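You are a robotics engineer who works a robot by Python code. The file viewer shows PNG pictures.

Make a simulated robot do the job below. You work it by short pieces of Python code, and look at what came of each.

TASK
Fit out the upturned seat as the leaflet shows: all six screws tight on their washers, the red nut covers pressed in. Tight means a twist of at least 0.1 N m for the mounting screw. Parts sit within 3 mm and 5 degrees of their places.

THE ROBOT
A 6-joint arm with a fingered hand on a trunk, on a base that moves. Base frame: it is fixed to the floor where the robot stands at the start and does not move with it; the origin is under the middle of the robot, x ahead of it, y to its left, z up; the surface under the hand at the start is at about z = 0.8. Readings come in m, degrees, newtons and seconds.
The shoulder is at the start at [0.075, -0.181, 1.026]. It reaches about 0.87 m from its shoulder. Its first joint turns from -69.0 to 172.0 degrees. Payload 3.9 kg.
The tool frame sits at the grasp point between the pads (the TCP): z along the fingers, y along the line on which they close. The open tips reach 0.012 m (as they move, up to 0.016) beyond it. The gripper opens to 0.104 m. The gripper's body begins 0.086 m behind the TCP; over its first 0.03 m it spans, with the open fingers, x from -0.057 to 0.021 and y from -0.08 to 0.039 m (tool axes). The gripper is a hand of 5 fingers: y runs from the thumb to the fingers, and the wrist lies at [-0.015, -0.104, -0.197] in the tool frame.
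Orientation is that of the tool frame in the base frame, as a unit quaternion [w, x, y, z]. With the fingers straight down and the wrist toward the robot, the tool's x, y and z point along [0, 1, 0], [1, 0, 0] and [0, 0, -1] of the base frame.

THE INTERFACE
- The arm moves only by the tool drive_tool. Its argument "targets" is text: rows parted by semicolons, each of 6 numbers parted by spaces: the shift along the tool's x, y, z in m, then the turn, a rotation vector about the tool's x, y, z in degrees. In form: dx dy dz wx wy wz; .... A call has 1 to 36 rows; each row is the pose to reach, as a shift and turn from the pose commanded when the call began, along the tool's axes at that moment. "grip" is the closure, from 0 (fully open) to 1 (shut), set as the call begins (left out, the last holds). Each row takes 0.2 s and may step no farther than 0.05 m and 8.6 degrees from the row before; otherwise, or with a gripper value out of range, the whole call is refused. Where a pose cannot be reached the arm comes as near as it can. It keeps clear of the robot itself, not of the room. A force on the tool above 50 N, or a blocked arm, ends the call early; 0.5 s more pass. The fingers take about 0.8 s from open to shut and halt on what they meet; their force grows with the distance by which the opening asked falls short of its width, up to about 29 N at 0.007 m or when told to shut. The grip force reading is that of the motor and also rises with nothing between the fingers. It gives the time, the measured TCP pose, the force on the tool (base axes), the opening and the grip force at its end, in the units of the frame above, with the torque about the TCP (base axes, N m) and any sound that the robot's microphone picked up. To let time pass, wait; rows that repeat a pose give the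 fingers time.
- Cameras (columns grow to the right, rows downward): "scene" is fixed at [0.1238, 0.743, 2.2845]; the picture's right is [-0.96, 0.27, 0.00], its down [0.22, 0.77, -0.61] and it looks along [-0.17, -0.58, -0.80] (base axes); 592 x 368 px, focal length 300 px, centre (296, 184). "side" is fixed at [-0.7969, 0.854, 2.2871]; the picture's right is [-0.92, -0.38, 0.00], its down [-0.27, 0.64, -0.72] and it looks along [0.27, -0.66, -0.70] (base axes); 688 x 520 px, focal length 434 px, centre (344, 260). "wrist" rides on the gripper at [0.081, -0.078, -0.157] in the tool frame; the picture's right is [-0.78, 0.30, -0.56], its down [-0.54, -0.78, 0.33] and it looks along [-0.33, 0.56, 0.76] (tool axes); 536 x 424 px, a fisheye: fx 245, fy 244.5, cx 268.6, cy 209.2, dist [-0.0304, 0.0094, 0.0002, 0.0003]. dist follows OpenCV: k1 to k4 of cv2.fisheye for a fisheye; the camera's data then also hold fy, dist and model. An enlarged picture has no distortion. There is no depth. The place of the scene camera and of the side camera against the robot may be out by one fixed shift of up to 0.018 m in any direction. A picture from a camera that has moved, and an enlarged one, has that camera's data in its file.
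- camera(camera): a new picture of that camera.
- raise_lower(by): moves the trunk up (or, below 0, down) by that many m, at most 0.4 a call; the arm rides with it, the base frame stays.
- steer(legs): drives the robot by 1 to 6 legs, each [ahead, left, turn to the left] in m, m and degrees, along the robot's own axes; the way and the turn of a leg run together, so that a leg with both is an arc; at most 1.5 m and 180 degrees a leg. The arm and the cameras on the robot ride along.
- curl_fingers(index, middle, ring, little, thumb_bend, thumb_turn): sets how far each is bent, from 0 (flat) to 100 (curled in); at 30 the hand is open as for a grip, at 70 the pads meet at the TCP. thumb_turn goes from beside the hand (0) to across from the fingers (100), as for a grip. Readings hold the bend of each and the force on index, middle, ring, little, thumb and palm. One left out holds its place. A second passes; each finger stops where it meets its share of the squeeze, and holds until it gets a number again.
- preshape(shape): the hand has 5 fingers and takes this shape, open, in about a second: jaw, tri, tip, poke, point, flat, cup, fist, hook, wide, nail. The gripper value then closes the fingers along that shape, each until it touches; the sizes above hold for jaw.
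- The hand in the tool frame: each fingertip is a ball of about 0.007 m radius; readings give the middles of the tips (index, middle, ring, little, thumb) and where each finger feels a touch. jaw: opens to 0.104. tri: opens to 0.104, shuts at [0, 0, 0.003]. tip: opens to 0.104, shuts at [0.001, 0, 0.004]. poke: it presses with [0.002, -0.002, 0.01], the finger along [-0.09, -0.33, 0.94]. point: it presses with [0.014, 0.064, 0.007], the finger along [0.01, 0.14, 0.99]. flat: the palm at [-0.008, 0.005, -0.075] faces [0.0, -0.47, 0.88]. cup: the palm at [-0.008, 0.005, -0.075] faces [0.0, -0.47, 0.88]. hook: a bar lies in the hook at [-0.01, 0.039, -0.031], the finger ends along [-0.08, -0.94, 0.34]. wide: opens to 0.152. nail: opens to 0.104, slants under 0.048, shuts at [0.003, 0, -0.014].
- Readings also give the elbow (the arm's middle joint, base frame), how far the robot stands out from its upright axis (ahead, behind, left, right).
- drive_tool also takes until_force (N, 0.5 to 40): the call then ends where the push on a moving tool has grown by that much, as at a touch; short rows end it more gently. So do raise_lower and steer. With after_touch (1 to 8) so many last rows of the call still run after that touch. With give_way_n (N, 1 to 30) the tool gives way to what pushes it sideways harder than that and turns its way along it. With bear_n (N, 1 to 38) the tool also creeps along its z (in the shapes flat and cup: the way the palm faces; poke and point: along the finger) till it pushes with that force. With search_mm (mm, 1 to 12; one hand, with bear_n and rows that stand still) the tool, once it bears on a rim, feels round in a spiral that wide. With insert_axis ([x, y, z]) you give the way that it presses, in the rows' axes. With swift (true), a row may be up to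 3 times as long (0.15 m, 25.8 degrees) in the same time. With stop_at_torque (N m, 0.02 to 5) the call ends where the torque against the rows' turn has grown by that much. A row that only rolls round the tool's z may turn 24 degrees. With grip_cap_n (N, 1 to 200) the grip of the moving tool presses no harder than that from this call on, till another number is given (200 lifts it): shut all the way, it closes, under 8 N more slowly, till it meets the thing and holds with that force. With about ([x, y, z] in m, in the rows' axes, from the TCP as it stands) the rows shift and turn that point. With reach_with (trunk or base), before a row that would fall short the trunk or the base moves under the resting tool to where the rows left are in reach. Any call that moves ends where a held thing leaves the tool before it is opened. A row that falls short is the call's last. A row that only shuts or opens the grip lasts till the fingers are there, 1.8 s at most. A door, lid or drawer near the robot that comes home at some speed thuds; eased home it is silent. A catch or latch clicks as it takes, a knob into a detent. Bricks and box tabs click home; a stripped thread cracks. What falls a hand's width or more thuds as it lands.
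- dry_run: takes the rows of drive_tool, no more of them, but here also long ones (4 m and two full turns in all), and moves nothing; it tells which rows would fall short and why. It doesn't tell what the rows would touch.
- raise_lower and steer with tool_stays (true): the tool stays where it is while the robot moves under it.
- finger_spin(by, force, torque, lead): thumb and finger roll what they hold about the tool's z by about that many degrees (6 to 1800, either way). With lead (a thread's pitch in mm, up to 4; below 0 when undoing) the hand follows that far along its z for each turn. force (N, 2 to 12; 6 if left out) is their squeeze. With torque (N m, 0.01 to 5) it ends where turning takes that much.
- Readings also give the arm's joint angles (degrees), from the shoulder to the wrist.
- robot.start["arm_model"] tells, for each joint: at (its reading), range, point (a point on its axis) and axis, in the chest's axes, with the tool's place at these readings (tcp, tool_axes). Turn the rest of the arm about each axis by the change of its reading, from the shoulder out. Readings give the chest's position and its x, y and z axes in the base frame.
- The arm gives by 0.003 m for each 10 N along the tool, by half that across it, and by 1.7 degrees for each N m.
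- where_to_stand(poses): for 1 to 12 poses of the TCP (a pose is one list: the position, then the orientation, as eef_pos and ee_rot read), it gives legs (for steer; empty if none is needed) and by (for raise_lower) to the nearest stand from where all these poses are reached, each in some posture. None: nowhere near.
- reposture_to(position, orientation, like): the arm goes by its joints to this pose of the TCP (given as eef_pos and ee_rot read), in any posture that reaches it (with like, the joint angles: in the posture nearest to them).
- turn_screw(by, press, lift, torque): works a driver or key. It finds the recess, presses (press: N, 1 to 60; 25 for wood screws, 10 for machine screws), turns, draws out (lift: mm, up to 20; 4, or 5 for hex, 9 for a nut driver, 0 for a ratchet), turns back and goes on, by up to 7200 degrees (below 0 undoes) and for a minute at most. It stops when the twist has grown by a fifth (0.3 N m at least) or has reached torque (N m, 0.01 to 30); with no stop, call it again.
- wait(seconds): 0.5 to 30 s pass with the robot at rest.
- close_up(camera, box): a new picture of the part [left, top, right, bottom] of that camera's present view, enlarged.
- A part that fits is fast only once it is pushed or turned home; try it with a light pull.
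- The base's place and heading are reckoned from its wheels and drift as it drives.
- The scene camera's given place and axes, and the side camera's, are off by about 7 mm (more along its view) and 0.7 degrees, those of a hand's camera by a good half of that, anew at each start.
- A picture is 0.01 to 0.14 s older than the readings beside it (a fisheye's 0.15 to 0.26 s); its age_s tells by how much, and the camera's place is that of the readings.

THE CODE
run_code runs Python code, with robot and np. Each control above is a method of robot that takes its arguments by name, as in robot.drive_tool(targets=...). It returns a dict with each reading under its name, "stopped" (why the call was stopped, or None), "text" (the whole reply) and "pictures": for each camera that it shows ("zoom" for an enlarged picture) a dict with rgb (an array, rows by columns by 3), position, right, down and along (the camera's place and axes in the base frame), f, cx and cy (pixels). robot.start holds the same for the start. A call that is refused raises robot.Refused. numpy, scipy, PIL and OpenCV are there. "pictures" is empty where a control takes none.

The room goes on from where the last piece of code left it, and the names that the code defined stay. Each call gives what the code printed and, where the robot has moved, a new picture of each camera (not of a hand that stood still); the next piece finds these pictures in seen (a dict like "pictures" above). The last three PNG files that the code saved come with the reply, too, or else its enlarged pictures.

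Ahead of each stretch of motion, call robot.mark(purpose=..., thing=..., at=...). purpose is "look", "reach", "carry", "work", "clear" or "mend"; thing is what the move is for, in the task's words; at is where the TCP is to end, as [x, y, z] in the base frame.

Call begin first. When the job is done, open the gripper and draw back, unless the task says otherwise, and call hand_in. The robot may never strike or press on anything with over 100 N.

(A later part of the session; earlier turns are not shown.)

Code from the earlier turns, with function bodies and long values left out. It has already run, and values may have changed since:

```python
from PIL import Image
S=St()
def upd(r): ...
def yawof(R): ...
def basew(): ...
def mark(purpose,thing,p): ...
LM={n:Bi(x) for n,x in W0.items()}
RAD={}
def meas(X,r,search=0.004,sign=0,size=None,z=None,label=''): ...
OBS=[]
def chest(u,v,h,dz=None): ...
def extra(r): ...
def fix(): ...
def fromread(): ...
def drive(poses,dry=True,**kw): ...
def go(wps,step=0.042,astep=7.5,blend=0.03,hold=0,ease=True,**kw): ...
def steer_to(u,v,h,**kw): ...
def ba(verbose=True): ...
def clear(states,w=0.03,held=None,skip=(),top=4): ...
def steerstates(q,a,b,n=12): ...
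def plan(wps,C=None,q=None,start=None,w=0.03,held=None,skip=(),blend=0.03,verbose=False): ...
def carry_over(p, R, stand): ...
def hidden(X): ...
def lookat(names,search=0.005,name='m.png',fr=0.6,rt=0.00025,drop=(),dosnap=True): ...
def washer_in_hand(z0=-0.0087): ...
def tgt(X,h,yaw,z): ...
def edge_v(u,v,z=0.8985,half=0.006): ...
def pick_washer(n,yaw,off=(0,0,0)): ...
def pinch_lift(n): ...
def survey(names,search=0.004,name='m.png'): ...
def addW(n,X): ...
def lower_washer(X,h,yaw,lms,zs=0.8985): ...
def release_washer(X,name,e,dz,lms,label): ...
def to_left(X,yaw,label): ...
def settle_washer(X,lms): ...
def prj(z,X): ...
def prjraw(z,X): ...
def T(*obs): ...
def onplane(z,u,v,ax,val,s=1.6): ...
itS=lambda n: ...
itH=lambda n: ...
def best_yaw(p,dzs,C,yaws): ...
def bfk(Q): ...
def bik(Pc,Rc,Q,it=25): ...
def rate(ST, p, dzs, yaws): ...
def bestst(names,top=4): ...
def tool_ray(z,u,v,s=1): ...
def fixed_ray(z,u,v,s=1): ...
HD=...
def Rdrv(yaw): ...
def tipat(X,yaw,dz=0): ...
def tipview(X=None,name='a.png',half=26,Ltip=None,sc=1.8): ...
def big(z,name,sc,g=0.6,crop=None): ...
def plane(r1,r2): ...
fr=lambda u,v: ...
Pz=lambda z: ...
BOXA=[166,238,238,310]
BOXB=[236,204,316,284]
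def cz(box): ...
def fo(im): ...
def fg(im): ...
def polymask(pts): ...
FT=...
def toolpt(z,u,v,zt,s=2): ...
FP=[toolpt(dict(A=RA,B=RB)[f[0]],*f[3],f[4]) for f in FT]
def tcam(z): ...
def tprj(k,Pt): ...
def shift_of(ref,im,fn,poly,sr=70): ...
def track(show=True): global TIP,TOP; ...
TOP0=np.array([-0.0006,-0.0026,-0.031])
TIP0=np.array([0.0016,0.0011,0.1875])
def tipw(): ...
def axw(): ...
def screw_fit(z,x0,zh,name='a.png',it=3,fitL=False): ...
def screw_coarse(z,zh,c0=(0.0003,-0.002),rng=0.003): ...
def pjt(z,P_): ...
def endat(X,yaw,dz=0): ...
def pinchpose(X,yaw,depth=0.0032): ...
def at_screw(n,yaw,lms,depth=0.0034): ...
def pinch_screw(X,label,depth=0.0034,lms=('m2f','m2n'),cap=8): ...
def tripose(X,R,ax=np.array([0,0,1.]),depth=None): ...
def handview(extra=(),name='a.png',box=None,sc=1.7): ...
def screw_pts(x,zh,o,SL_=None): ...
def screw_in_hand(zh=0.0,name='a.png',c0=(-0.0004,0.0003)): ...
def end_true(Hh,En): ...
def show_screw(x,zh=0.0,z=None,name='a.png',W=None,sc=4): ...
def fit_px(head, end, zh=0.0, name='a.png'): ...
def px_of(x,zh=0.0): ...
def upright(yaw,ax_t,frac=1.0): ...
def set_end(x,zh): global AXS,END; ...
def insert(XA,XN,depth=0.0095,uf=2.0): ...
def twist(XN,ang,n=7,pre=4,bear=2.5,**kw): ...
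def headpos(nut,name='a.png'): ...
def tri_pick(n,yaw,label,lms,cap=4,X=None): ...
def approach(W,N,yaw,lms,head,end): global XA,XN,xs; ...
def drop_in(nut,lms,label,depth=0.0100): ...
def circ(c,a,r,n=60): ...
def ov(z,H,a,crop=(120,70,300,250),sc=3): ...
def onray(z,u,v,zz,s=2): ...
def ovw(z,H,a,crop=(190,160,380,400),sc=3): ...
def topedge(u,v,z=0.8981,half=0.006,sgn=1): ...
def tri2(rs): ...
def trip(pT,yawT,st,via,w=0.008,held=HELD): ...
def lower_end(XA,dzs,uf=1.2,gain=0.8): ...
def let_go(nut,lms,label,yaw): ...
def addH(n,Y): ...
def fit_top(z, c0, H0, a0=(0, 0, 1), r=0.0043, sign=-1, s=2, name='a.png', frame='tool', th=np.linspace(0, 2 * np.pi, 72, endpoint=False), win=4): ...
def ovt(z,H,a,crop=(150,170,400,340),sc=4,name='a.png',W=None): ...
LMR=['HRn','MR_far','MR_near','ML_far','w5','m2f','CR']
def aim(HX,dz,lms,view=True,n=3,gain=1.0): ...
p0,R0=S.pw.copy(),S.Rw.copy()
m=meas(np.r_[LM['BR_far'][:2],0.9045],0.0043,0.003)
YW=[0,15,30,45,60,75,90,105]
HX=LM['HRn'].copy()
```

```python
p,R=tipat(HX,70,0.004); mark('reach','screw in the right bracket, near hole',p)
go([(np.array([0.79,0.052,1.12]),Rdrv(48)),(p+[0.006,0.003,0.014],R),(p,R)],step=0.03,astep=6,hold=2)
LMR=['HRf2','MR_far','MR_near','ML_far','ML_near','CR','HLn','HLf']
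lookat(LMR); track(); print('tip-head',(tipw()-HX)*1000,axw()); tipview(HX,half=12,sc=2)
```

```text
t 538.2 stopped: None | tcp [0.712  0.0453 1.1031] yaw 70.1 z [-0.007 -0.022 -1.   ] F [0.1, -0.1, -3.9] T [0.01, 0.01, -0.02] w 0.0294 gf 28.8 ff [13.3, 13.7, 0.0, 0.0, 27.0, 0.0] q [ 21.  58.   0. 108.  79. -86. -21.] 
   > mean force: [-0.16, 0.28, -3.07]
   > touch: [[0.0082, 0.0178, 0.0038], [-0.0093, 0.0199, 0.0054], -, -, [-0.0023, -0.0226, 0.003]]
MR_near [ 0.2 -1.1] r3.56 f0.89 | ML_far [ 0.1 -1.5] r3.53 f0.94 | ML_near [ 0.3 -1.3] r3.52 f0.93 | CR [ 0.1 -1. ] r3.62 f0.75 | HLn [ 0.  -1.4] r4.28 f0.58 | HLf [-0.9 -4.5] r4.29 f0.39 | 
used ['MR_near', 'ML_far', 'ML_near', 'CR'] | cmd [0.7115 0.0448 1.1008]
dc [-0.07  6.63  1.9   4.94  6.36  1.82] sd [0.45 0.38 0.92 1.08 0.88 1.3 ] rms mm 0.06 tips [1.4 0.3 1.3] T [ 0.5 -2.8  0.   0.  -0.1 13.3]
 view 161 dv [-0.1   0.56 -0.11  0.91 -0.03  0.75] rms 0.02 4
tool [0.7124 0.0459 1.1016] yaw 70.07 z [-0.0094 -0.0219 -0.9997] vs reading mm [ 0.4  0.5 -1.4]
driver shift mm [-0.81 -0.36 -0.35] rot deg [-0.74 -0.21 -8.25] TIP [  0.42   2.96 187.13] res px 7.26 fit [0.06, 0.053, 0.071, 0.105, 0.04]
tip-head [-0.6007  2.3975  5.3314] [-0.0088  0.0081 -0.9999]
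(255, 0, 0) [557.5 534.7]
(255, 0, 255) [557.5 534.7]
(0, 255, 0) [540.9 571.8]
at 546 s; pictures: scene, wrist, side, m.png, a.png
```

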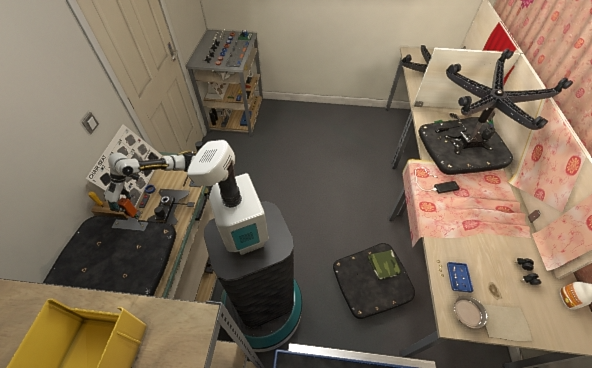

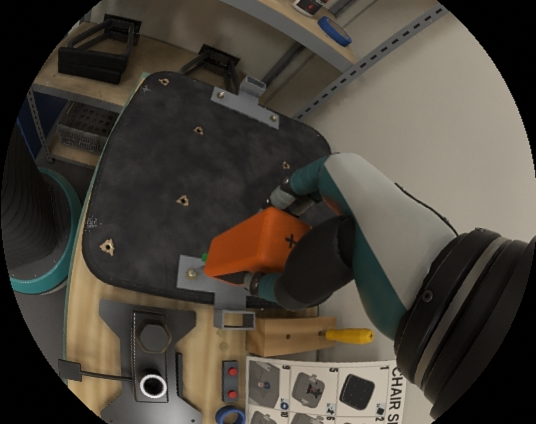

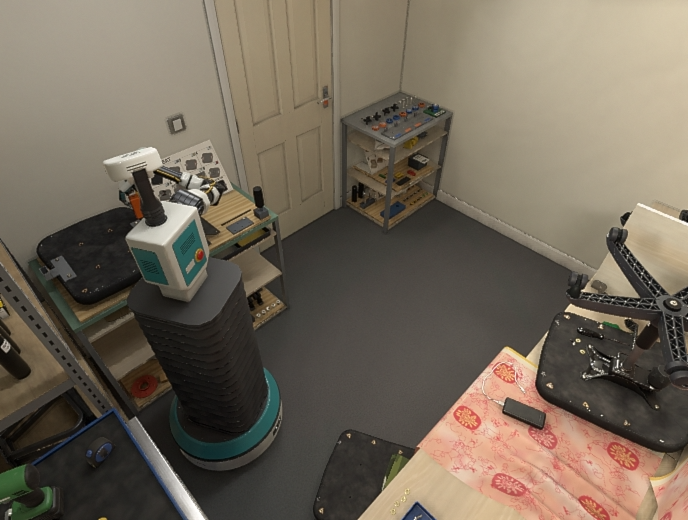

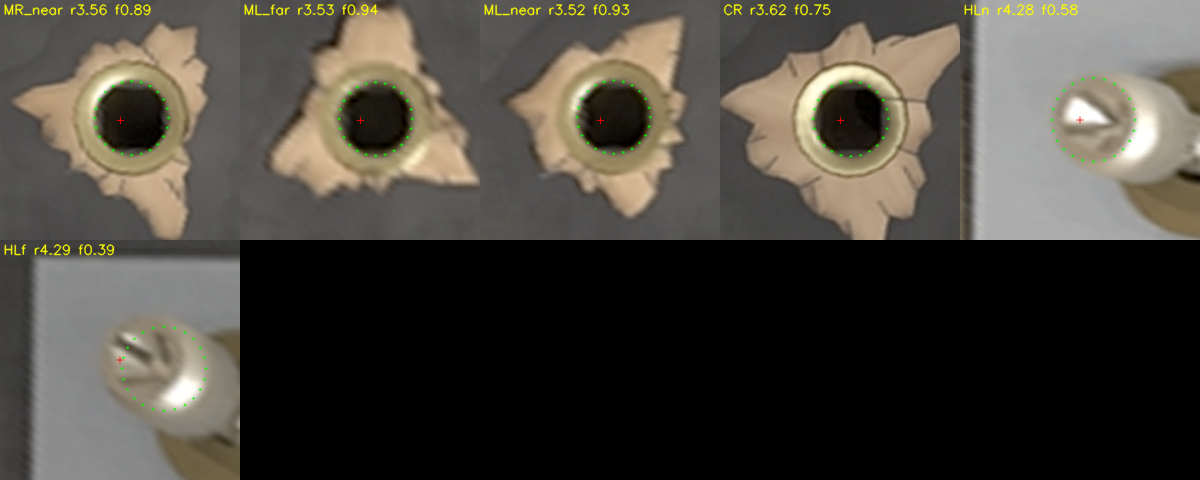

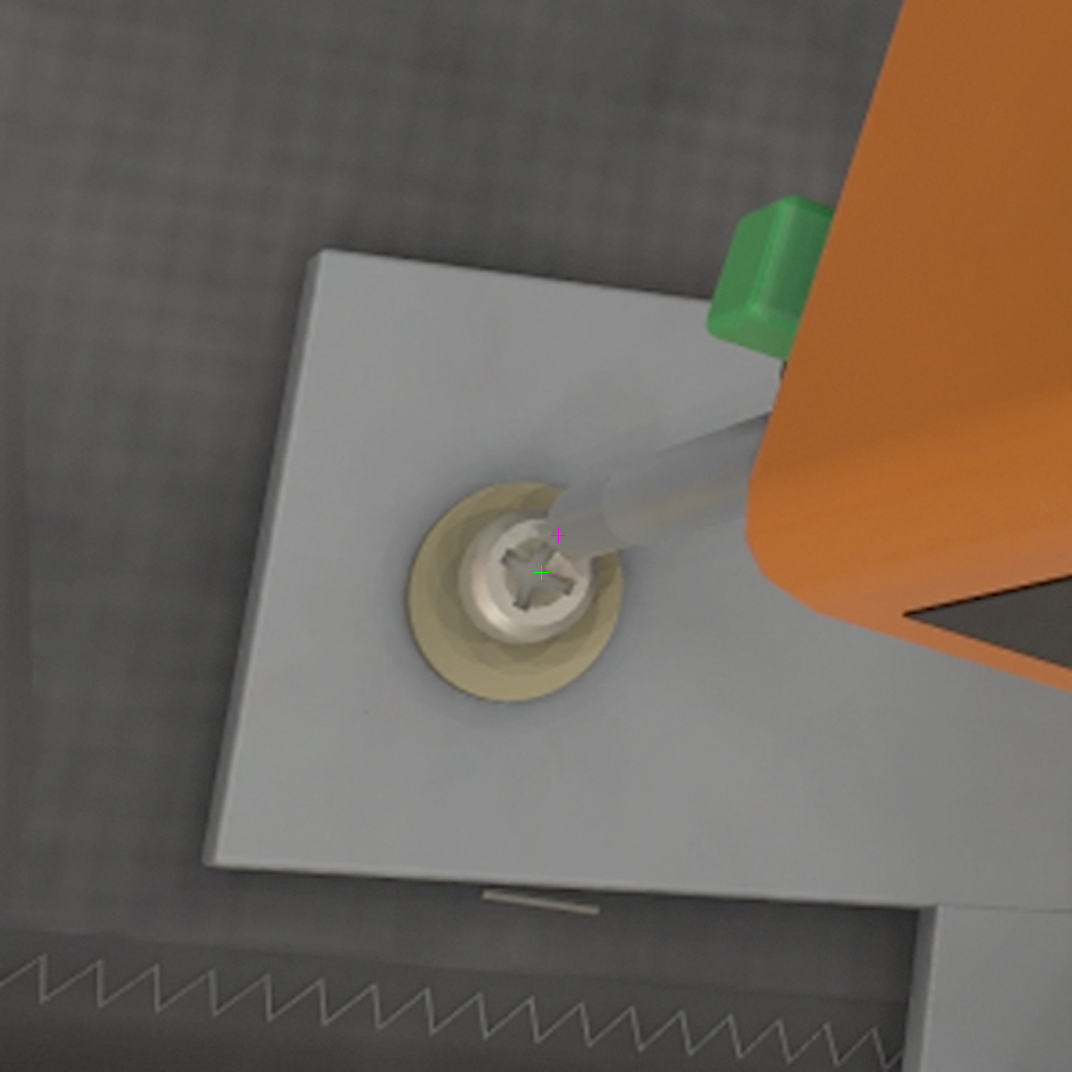

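```python
LMR=['MR_near','ML_near','CR','ML_far']
e=aim(HX,0.0012,LMR)
```

```text
t 550.5 stopped: None | tcp [0.7136 0.043  1.099 ] yaw 70.1 z [-0.007 -0.022 -1.   ] F [-0.1, -0.7, -2.1] T [-0.01, -0.03, -0.01] w 0.0286 gf 28.9 ff [12.3, 14.6, 0.0, 0.0, 26.9, 0.1] q [ 20.  59.   0. 107.  79. -85. -21.] 
   > mean force: [-0.44, 0.18, -3.3]
   > touch: [[0.008, 0.0184, 0.0043], [-0.0093, 0.0203, 0.0047], -, -, [-0.0018, -0.0231, 0.0036]]
MR_near [-0.9  0.8] r3.57 f0.89 | ML_near [-1.1  0.8] r3.51 f0.88 | CR [-0.9  0.6] r3.59 f0.69 | ML_far [-0.9  1. ] r3.51 f0.75 | 
used ['MR_near', 'ML_near', 'CR', 'ML_far'] | cmd [0.713  0.0435 1.0975]
dc [-0.07  6.63  1.87  4.92  6.36  1.82] sd [0.45 0.38 0.91 1.08 0.88 1.3 ] rms mm 0.06 tips [1.4 0.3 1.3] T [ 0.6 -2.9  0.   0.  -0.  13.3]
 view 162 dv [ 0.62 -0.5  -0.18  0.04 -0.03 -0.86] rms 0.03 4
tool [0.7132 0.0428 1.0978] yaw 70.07 z [-0.0088 -0.0214 -0.9997] vs reading mm [-0.6 -0.2 -1.1]
driver shift mm [-0.44 -0.13 -0.  ] rot deg [-0.54 -0.56 -8.18] TIP [ -0.4    2.62 187.49] res px 7.71 fit [0.057, 0.052, 0.068, 0.105, 0.038]
tip-head [ 0.92 -1.25  1.18] [-0.003  0.004 -1.   ]
(255, 0, 0) [541.8 547.8]
(255, 0, 255) [541.8 547.8]
(0, 255, 0) [528.7 532.8]
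at 558 s; pictures: scene, wrist, side, m.png, a.png
```

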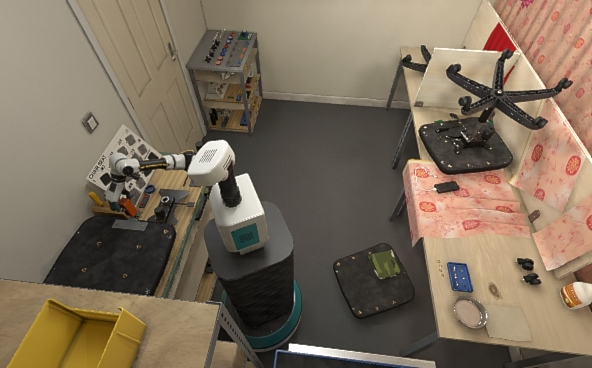

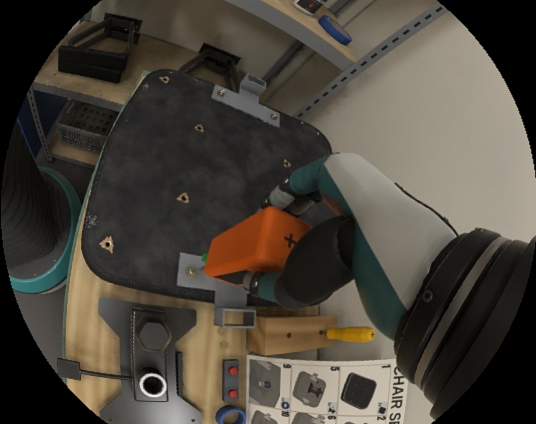

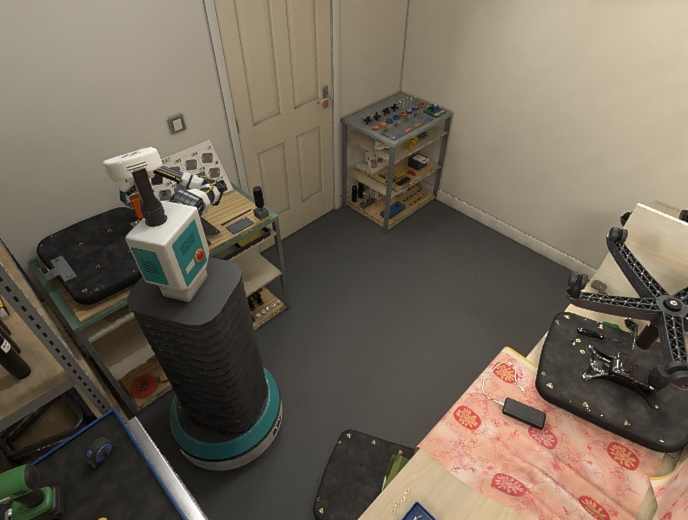

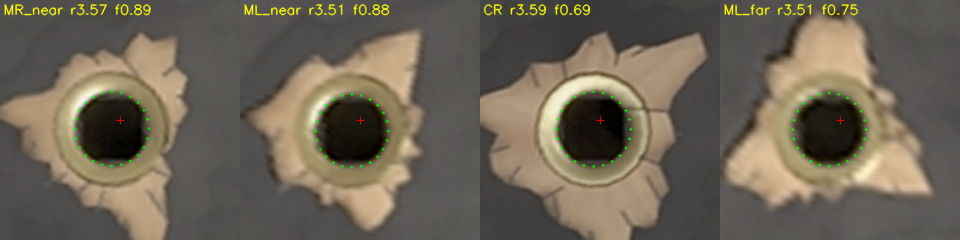

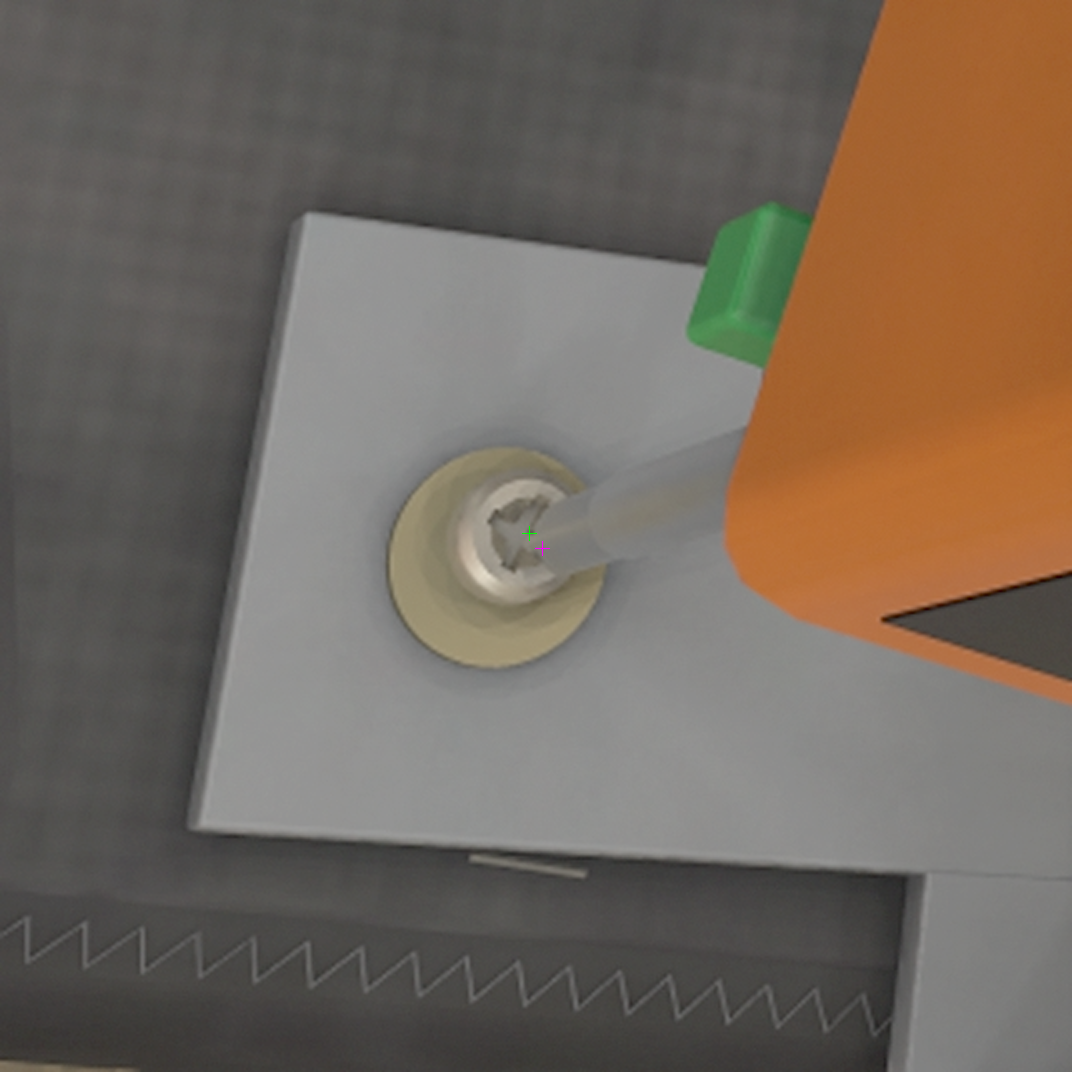

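```python
def run_screw(HX,label,e,gain=0.65,press=13,n=30):
    mark('work',label,S.pw+[0,0,-0.008])
    p0=S.pw-np.r_[e[:2]*gain,0]; R0=S.Rw.copy(); z0=S.p[2]
    drive([(p0,R0)]*2,dry=False)
    t=';'.join('0 0 0 0 0 %.2f'%(0.08*(i+1)) for i in range(n))
    r=upd(robot.drive_tool(targets=t,bear_n=press,stop_at_torque=0.17)); fromread()
    print(r['clock'],r['stopped'],r['force'],r['wrist_torque'],'sank mm %.1f'%((z0-r['eef_pos'][2])*1000)); extra(r)
    return r
def bit_out(label,h=0.03):
    mark('clear',label,S.pw+[0,0,h]); p0,R0=S.pw.copy(),S.Rw.copy()
    return drive([(p0+[0,0,z_],R0) for z_ in(0.003,0.008,0.016,h-0.004,h,h)],dry=False)
lab='screw in the right bracket, near hole'
r=run_screw(HX,lab,e)
if r['wrist_torque'][2]>0.15: 
    bit_out(lab); RAD.pop('HRn'); lookat(LMR); track(); tipview(HX,half=14,sc=2)
else:
    drive([(S.pw+[0,0,0.003],S.Rw)],dry=False); lookat(LMR); track(); print((tipw()-HX)*1000); tipview(HX,half=12,sc=2)
```

```text
t 558.7 stopped: None | tcp [0.7118 0.0449 1.0987] yaw 70.1 z [-0.007 -0.022 -1.   ] F [-0.2, 0.1, -4.0] T [0.02, 0.02, 0.01] w 0.0286 gf 29.0 ff [12.7, 14.3, 0.0, 0.0, 27.0, 0.0] q [ 20.  59.   0. 108.  79. -85. -21.] 
   > touch: [[0.007, 0.018, 0.0036], [-0.0087, 0.0201, 0.0049], -, -, [-0.0011, -0.0229, 0.0033]]
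564.4 stopped in row 25: the torque grew by the amount asked; the commanded pose is now the measured one [-0.3, -1.1, -2.9] [-0.02, 0.0, 0.01] sank mm 10.3
   > touch: [[0.0083, 0.0181, 0.0046], [-0.0082, 0.0206, 0.0046], -, -, [-0.0017, -0.0227, 0.0029]]
   > stopped in row 25: the torque grew by the amount asked; the commanded pose is now the measured one
t 565.3 stopped: None | tcp [0.7114 0.0433 1.0887] yaw 69.0 z [-0.006 -0.026 -1.   ] F [-0.2, 0.1, -5.2] T [-0.01, -0.01, 0.14] w 0.0303 gf 29.3 ff [13.0, 14.9, 0.1, 0.1, 28.4, 0.0] q [ 18.  59.   0. 108.  78. -83. -20.] 
   > touch: [[0.0068, 0.0181, 0.0036], [-0.008, 0.0197, 0.0048], -, -, [-0.0023, -0.0224, 0.0021]]
MR_near [-0.2 -0.5] r3.55 f0.86 | ML_near [-0.3 -1.1] r3.50 f0.92 | CR [-0.2 -0.2] r3.65 f0.82 | ML_far [-0.8 -1.2] r3.50 f0.75 | 
used ['MR_near', 'ML_near', 'CR', 'ML_far'] | cmd [0.7119 0.0433 1.0917]
dc [-0.08  6.64  1.85  4.95  6.4   1.81] sd [0.45 0.38 0.91 1.07 0.87 1.29] rms mm 0.06 tips [1.4 0.3 1.3] T [ 0.6 -3.   0.   0.  -0.1 13.4]
 view 163 dv [ 0.03 -0.43  0.19  2.01 -0.45  0.37] rms 0.04 4
tool [0.7115 0.0431 1.0876] yaw 68.83 z [-0.0058 -0.0245 -0.9997] vs reading mm [ 0.1 -0.1 -1. ]
driver shift mm [-1.45  0.17  0.62] rot deg [ -1.01  -0.26 -11.02] TIP [ -0.21   4.3  188.08] res px 15.41 fit [0.075, 0.077, 0.079, 0.125, 0.05]
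[ 0.3058  0.1051 -9.6547]
(255, 0, 0) [549.  545.1]
(255, 0, 255) [549.  545.1]
(0, 255, 0) [582.  533.1]
at 565 s; pictures: scene, wrist, side, m.png, a.png
```

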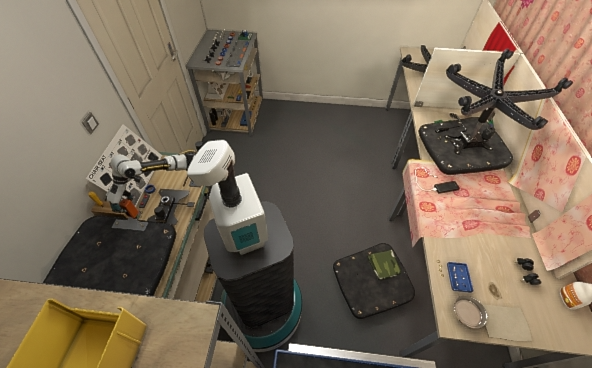

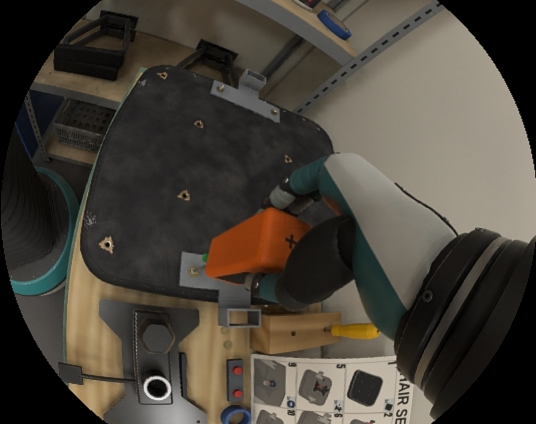

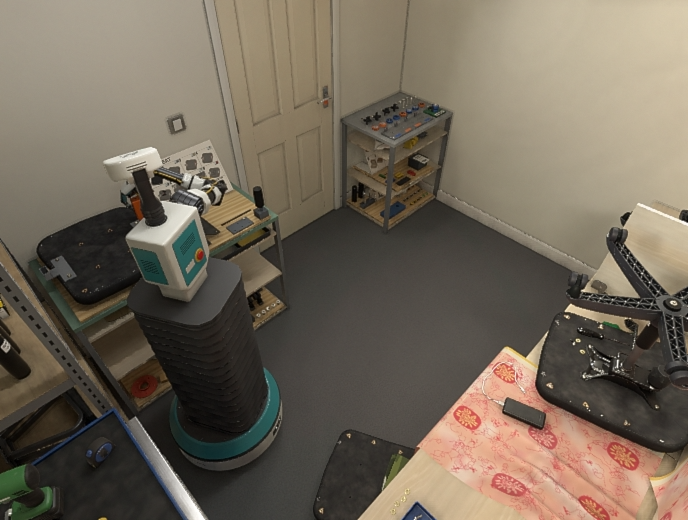

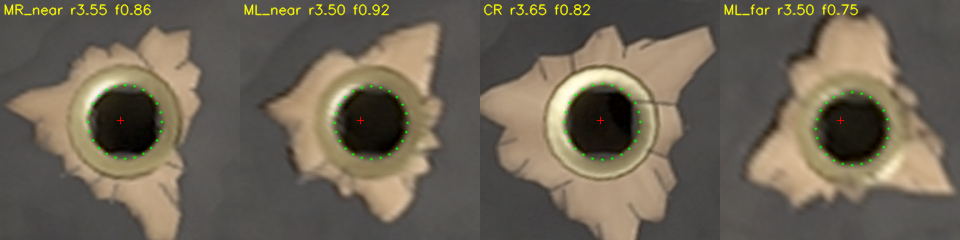

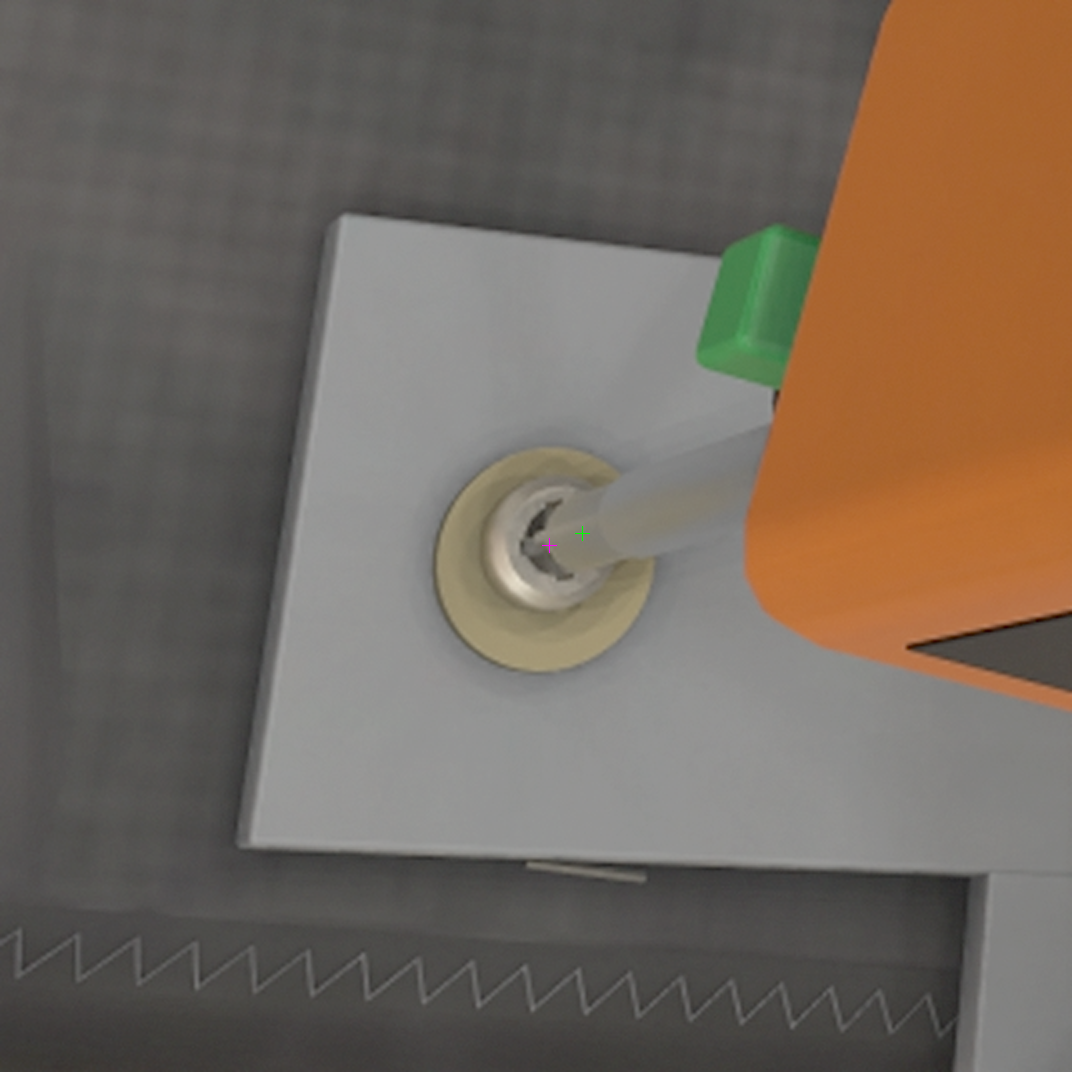

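```python
bit_out(lab); RAD.pop('HRn'); lookat(LMR); track(); tipview(HX,half=14,sc=2)
m=meas(np.r_[LM['BR_near'][:2],0.9045],0.0043,0.003); print((m['Y']-LM['BR_near'])*1000,m['r'],m['fr']); Image.fromarray(m['im']).save('b.png')
big(S.ZA,'c.png',1.5,0.7)
```

```text
t 566.8 stopped: None | tcp [0.7118 0.0456 1.1199] yaw 68.6 z [-0.004 -0.026 -1.   ] F [0.8, 0.3, -2.6] T [0.02, -0.03, 0.0] w 0.0298 gf 29.0 ff [15.0, 13.3, 0.0, 0.1, 28.2, 0.0] q [ 22.  60.   0. 109.  80. -87. -18.] 
   > touch: [[0.0074, 0.0181, 0.0034], [-0.0075, 0.0196, 0.005], -, -, [0.0008, -0.0233, 0.0029]]
MR_near [-0.6  0.6] r3.55 f0.85 | ML_near [-0.7  0.8] r3.53 f0.93 | CR [-0.6  0.2] r3.67 f0.81 | ML_far [-0.5  0.9] r3.54 f0.79 | 
used ['MR_near', 'ML_near', 'CR', 'ML_far'] | cmd [0.7115 0.0431 1.1176]
dc [-0.08  6.63  1.85  4.91  6.4   1.81] sd [0.45 0.37 0.9  1.07 0.87 1.29] rms mm 0.06 tips [1.4 0.3 1.3] T [ 0.7 -2.9  0.   0.  -0.  13.3]
 view 164 dv [ 0.23 -0.08 -0.52 -0.29 -0.51 -1.19] rms 0.07 4
tool [0.712  0.0436 1.1197] yaw 68.66 z [-0.0051 -0.0241 -0.9997] vs reading mm [ 0.1 -2.  -0.2]
driver shift mm [ 1.4  -0.78 -1.7 ] rot deg [-0.97 -0.36 -4.19] TIP [  2.03   3.42 185.76] res px 3.49 fit [0.035, 0.026, 0.051, 0.063, 0.022]
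(255, 0, 0) [549.5 534.5]
(255, 0, 255) [549.5 534.5]
(0, 255, 0) [478.3 575.5]
[-0.0904 -0.2494 10.8574] 0.0043302752870082025 0.9027777777777778
at 567 s; pictures: scene, wrist, side, a.png, b.png, c.png
```

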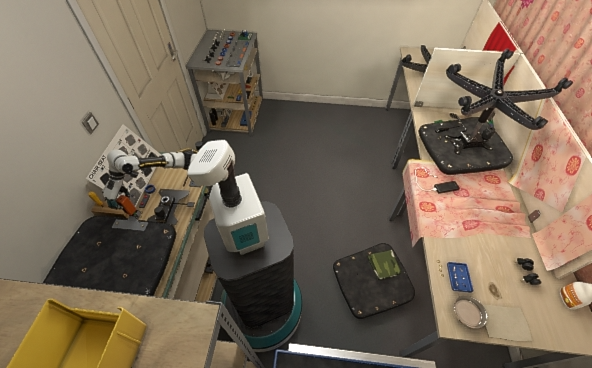

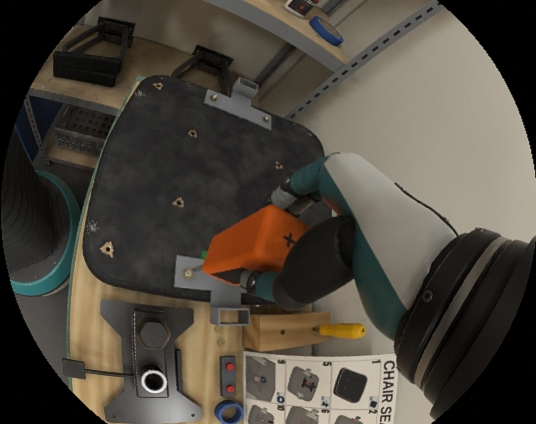

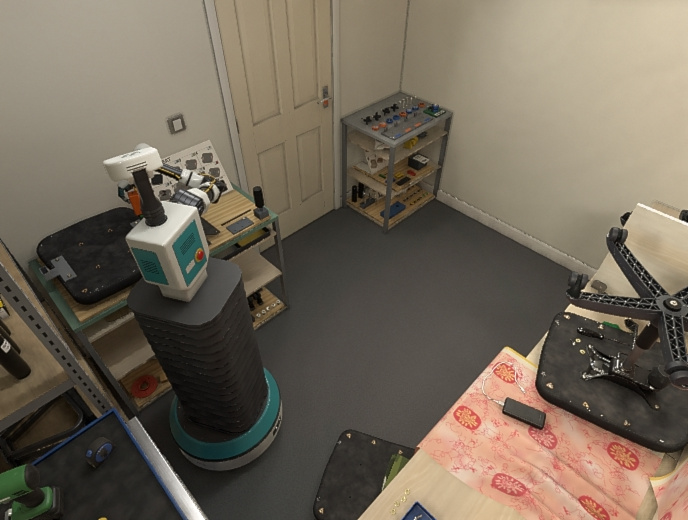

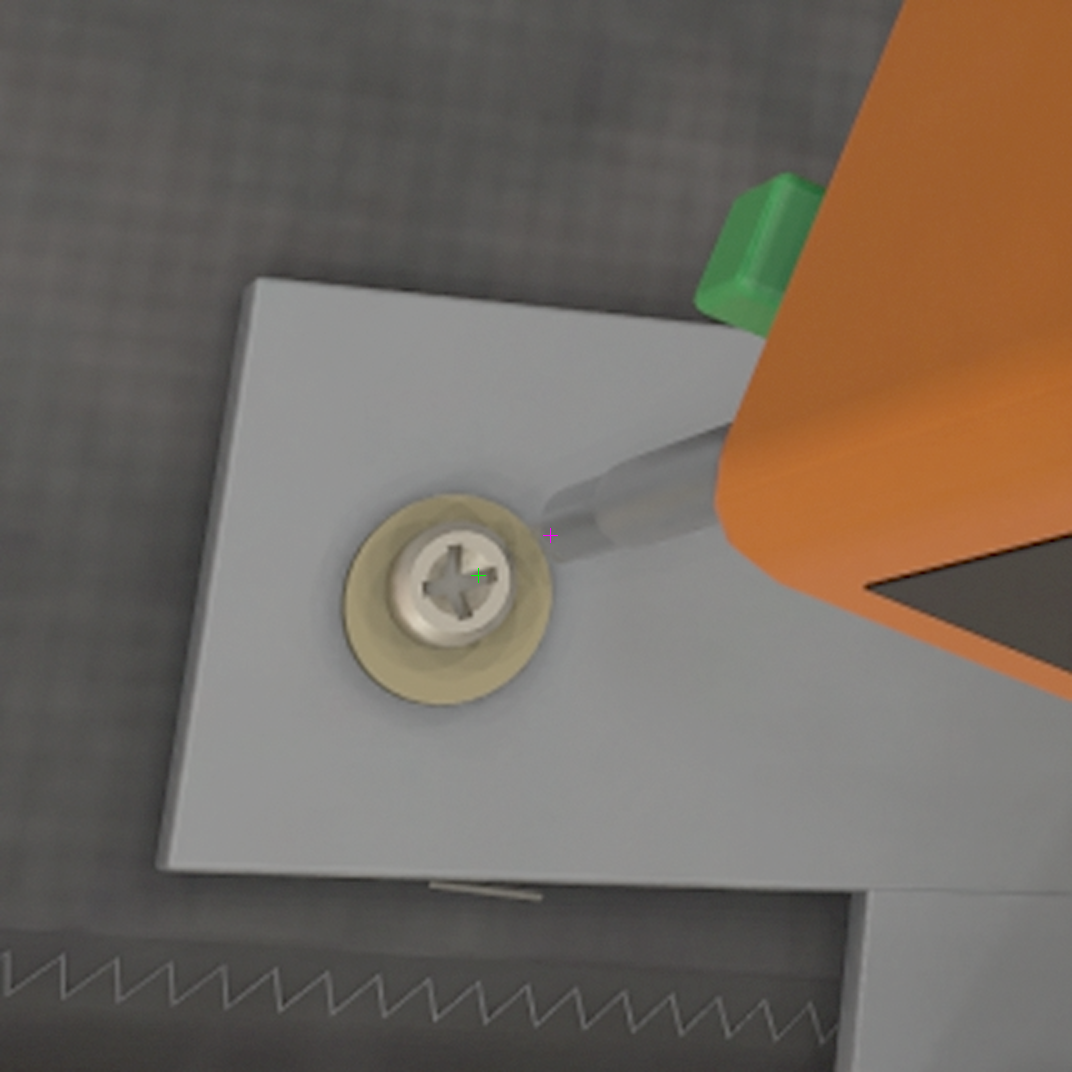

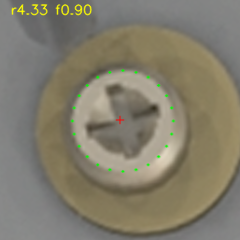

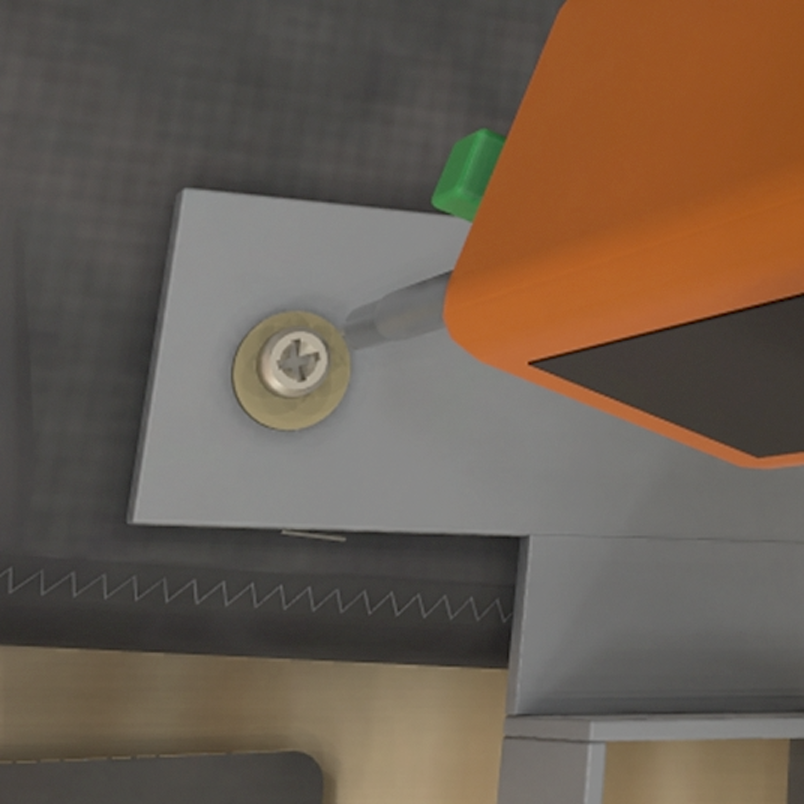

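```python
addH('HRn2',np.r_[LM['BR_near'][:2],0.9045])
stL2=(0.11,0.17,47)
for yw in(45,60):
    pT,RT=tipat(LM['HLn'],yw,0.022); pT=pT+[0,-0.012,0]
    p,R=carry_over(pT,RT,stL2); print(yw,p.round(3),round(yawof(R)),plan([(p,R)],w=0.015,held=HD)); print('  ',clear(steerstates(S.planq,basew(),stL2),0.015,HD))
    q1=S.planq; pf,Rf=tipat(LM['HLf'],35,0.004)
    print('  then',plan([tipat(LM['HLn'],yw,-0.008),tipat(LM['HLn'],yw,0.022),(pf+[0,0,0.016],Rf),(pf-[0,0,0.012],Rf)],C=chest(*stL2),q=q1,start=(pT,RT),w=0.015,held=HD,blend=0.005))
```

```text
45 [0.771 0.213 1.117] 27 n 8 margin 11 err 0.0001 elbow_z 1.11 maxdq 12 det -33..-13 q [  45.    7.    0.   92.    6. -101.    1.]
    seat 0.031(held@7), tubeR 0.068(held@0), knob 0.081(held@0), mbox 0.097(held@0)
   seat 0.032(held@0), tubeL 0.079(held@11), shelf1 0.095(hand7@11), table 0.112(held@0)
  then n 7 margin 16 err 0.0001 elbow_z 1.11 maxdq 16 det -38..-27 q [ 65.  12.   0.  41.   3. -72.   2.]
    seat 0.001(held@6), tubeL 0.050(held@3), shelf1 0.078(hand12@5), table 0.081(held@6)
60 [0.771 0.214 1.117] 42 n 6 margin 11 err 0.0002 elbow_z 1.12 maxdq 15 det -32..-13 q [  46.   11.    0.   91.   18. -102.   -9.]
    seat 0.031(held@5), tubeR 0.071(held@0), knob 0.087(held@0), mbox 0.101(held@0)
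   seat 0.032(held@0), tubeL 0.079(held@11), shelf1 0.089(hand7@11), table 0.112(held@0)
  then n 7 margin 15 err 0.0001 elbow_z 1.12 maxdq 16 det -37..-27 q [ 65.  12.   0.  41.   3. -72.   2.]
    seat 0.001(held@6), tubeL 0.050(held@3), shelf1 0.076(hand7@1), table 0.081(held@6)
at 567 s; pictures: none, as the robot has not moved
```

```python
HX=LM['HLn'].copy(); lab='screw in the left bracket, near hole'
pT,RT=tipat(HX,45,0.022); pT=pT+[0,-0.012,0]
p,R=carry_over(pT,RT,stL2); mark('reach',lab,tipat(HX,45,0.001)[0])
go([(p,R)],step=0.03,astep=5); steer_to(*stL2)
LML=['HLn','ML_near','CL','ML_far','MR_near']
lookat(LML,search=0.008); track(); HX=LM['HLn'].copy()
p,R=tipat(HX,45,0.003); go([(p+[0,0,0.006],R),(p,R)],step=0.012,blend=0.005,hold=2)
LML=['ML_near','CL','ML_far','MR_near']
lookat(LML); track(); e=tipw()-HX; print('tip-head',e*1000,axw()); tipview(HX,half=12,sc=2)
```

```text
t 569.4 stopped: None | tcp [0.7713 0.2141 1.1171] yaw 27.6 z [-0.025 -0.027 -0.999] F [0.3, -0.6, -3.3] T [-0.01, -0.01, 0.02] w 0.0289 gf 29.2 ff [12.4, 15.5, 0.0, 0.1, 27.9, 0.0] q [  45.    6.    0.   92.    5. -102.    1.] 
   > touch: [[0.0085, 0.019, 0.0042], [-0.0081, 0.021, 0.0049], -, -, [-0.0021, -0.0229, 0.0018]]
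t 571.0 stopped: None | tcp [0.7172 0.4109 1.1158] yaw 45.0 z [-0.016 -0.031 -0.999] F [-0.1, 0.3, -2.6] T [0.01, 0.01, 0.03] w 0.029 gf 29.2 ff [12.8, 15.0, 0.0, 0.1, 27.8, 0.0] q [  45.    6.    0.   92.    5. -102.    1.] 
   > touch: [[0.0079, 0.0174, 0.0034], [-0.0089, 0.02, 0.0053], -, -, [-0.0008, -0.0226, 0.0031]]
base [ 0.1085  0.1666 46.604 ]
HLn [-0.3 -1.6] r4.29 f0.88 | ML_near [-0.1 -1. ] r3.56 f0.89 | CL [ 0.5 -1.2] r3.59 f0.90 | MR_near [-0.4 -0.1] r3.56 f0.97 | 
used ['HLn', 'ML_near', 'CL', 'MR_near'] | cmd [0.7172 0.4109 1.1158]
dc [-0.08  6.63  1.84  4.86  6.41  1.73] sd [0.45 0.37 0.9  1.06 0.86 1.29] rms mm 0.06 tips [1.4 0.3 1.3] T [ 0.8 -2.3  0.   0.  -0.  15.4]
 view 165 dv [ 0.    0.02  1.25 -2.14 -0.59  0.02] rms 0.02 4
tool [0.7157 0.4124 1.1152] yaw 45.07 z [-0.0184 -0.0335 -0.9993] vs reading mm [-0.8 -0.7 -0.5]
driver shift mm [-1.04 -0.06 -0.26] rot deg [-0.18 -0.23 -7.46] TIP [ -0.01   1.45 187.24] res px 5.16 fit [0.053, 0.042, 0.066, 0.099, 0.038]
t 572.2 stopped: None | tcp [0.7138 0.4257 1.1   ] yaw 45.1 z [-0.006 -0.021 -1.   ] F [0.8, 0.1, -4.3] T [0.01, -0.01, 0.0] w 0.029 gf 29.2 ff [12.8, 14.9, 0.0, 0.0, 27.7, 0.1] q [ 43.   5.   0.  91.   3. -98.   1.] 
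   > mean force: [-0.14, 0.07, -3.24]
   > touch: [[0.0087, 0.0175, 0.0049], [-0.0085, 0.0199, 0.0046], -, -, [-0.0017, -0.0226, 0.0032]]
ML_near [0.5 1.6] r3.59 f0.89 | CL [0.6 1.8] r3.61 f0.86 | 
used ['ML_near', 'CL'] | cmd [0.7125 0.4248 1.099 ]
dc [-0.08  6.62  1.84  4.84  6.4   1.73] sd [0.45 0.37 0.9  1.06 0.86 1.29] rms mm 0.06 tips [1.4 0.3 1.3] T [ 0.7 -3.3  0.   0.  -0.  15.8]
 view 166 dv [-0.14 -0.54 -0.14 -1.21  0.48  0.51] rms 0.01 2
tool [0.7124 0.4242 1.0992] yaw 45.04 z [-0.0086 -0.0207 -0.9997] vs reading mm [-1.  -0.8 -0.8]
driver shift mm [-0.97 -0.16 -0.42] rot deg [-0.18 -0.08 -7.35] TIP [  0.54   1.32 187.08] res px 5.95 fit [0.053, 0.043, 0.067, 0.097, 0.035]
tip-head [-0.7719 -0.4819  3.3652] [-0.0032  0.0003 -1.    ]
(255, 0, 0) [548.3 534.3]
(255, 0, 255) [548.3 534.3]
(0, 255, 0) [543.  529.8]
at 572 s; pictures: scene, wrist, side, m.png, a.png
```

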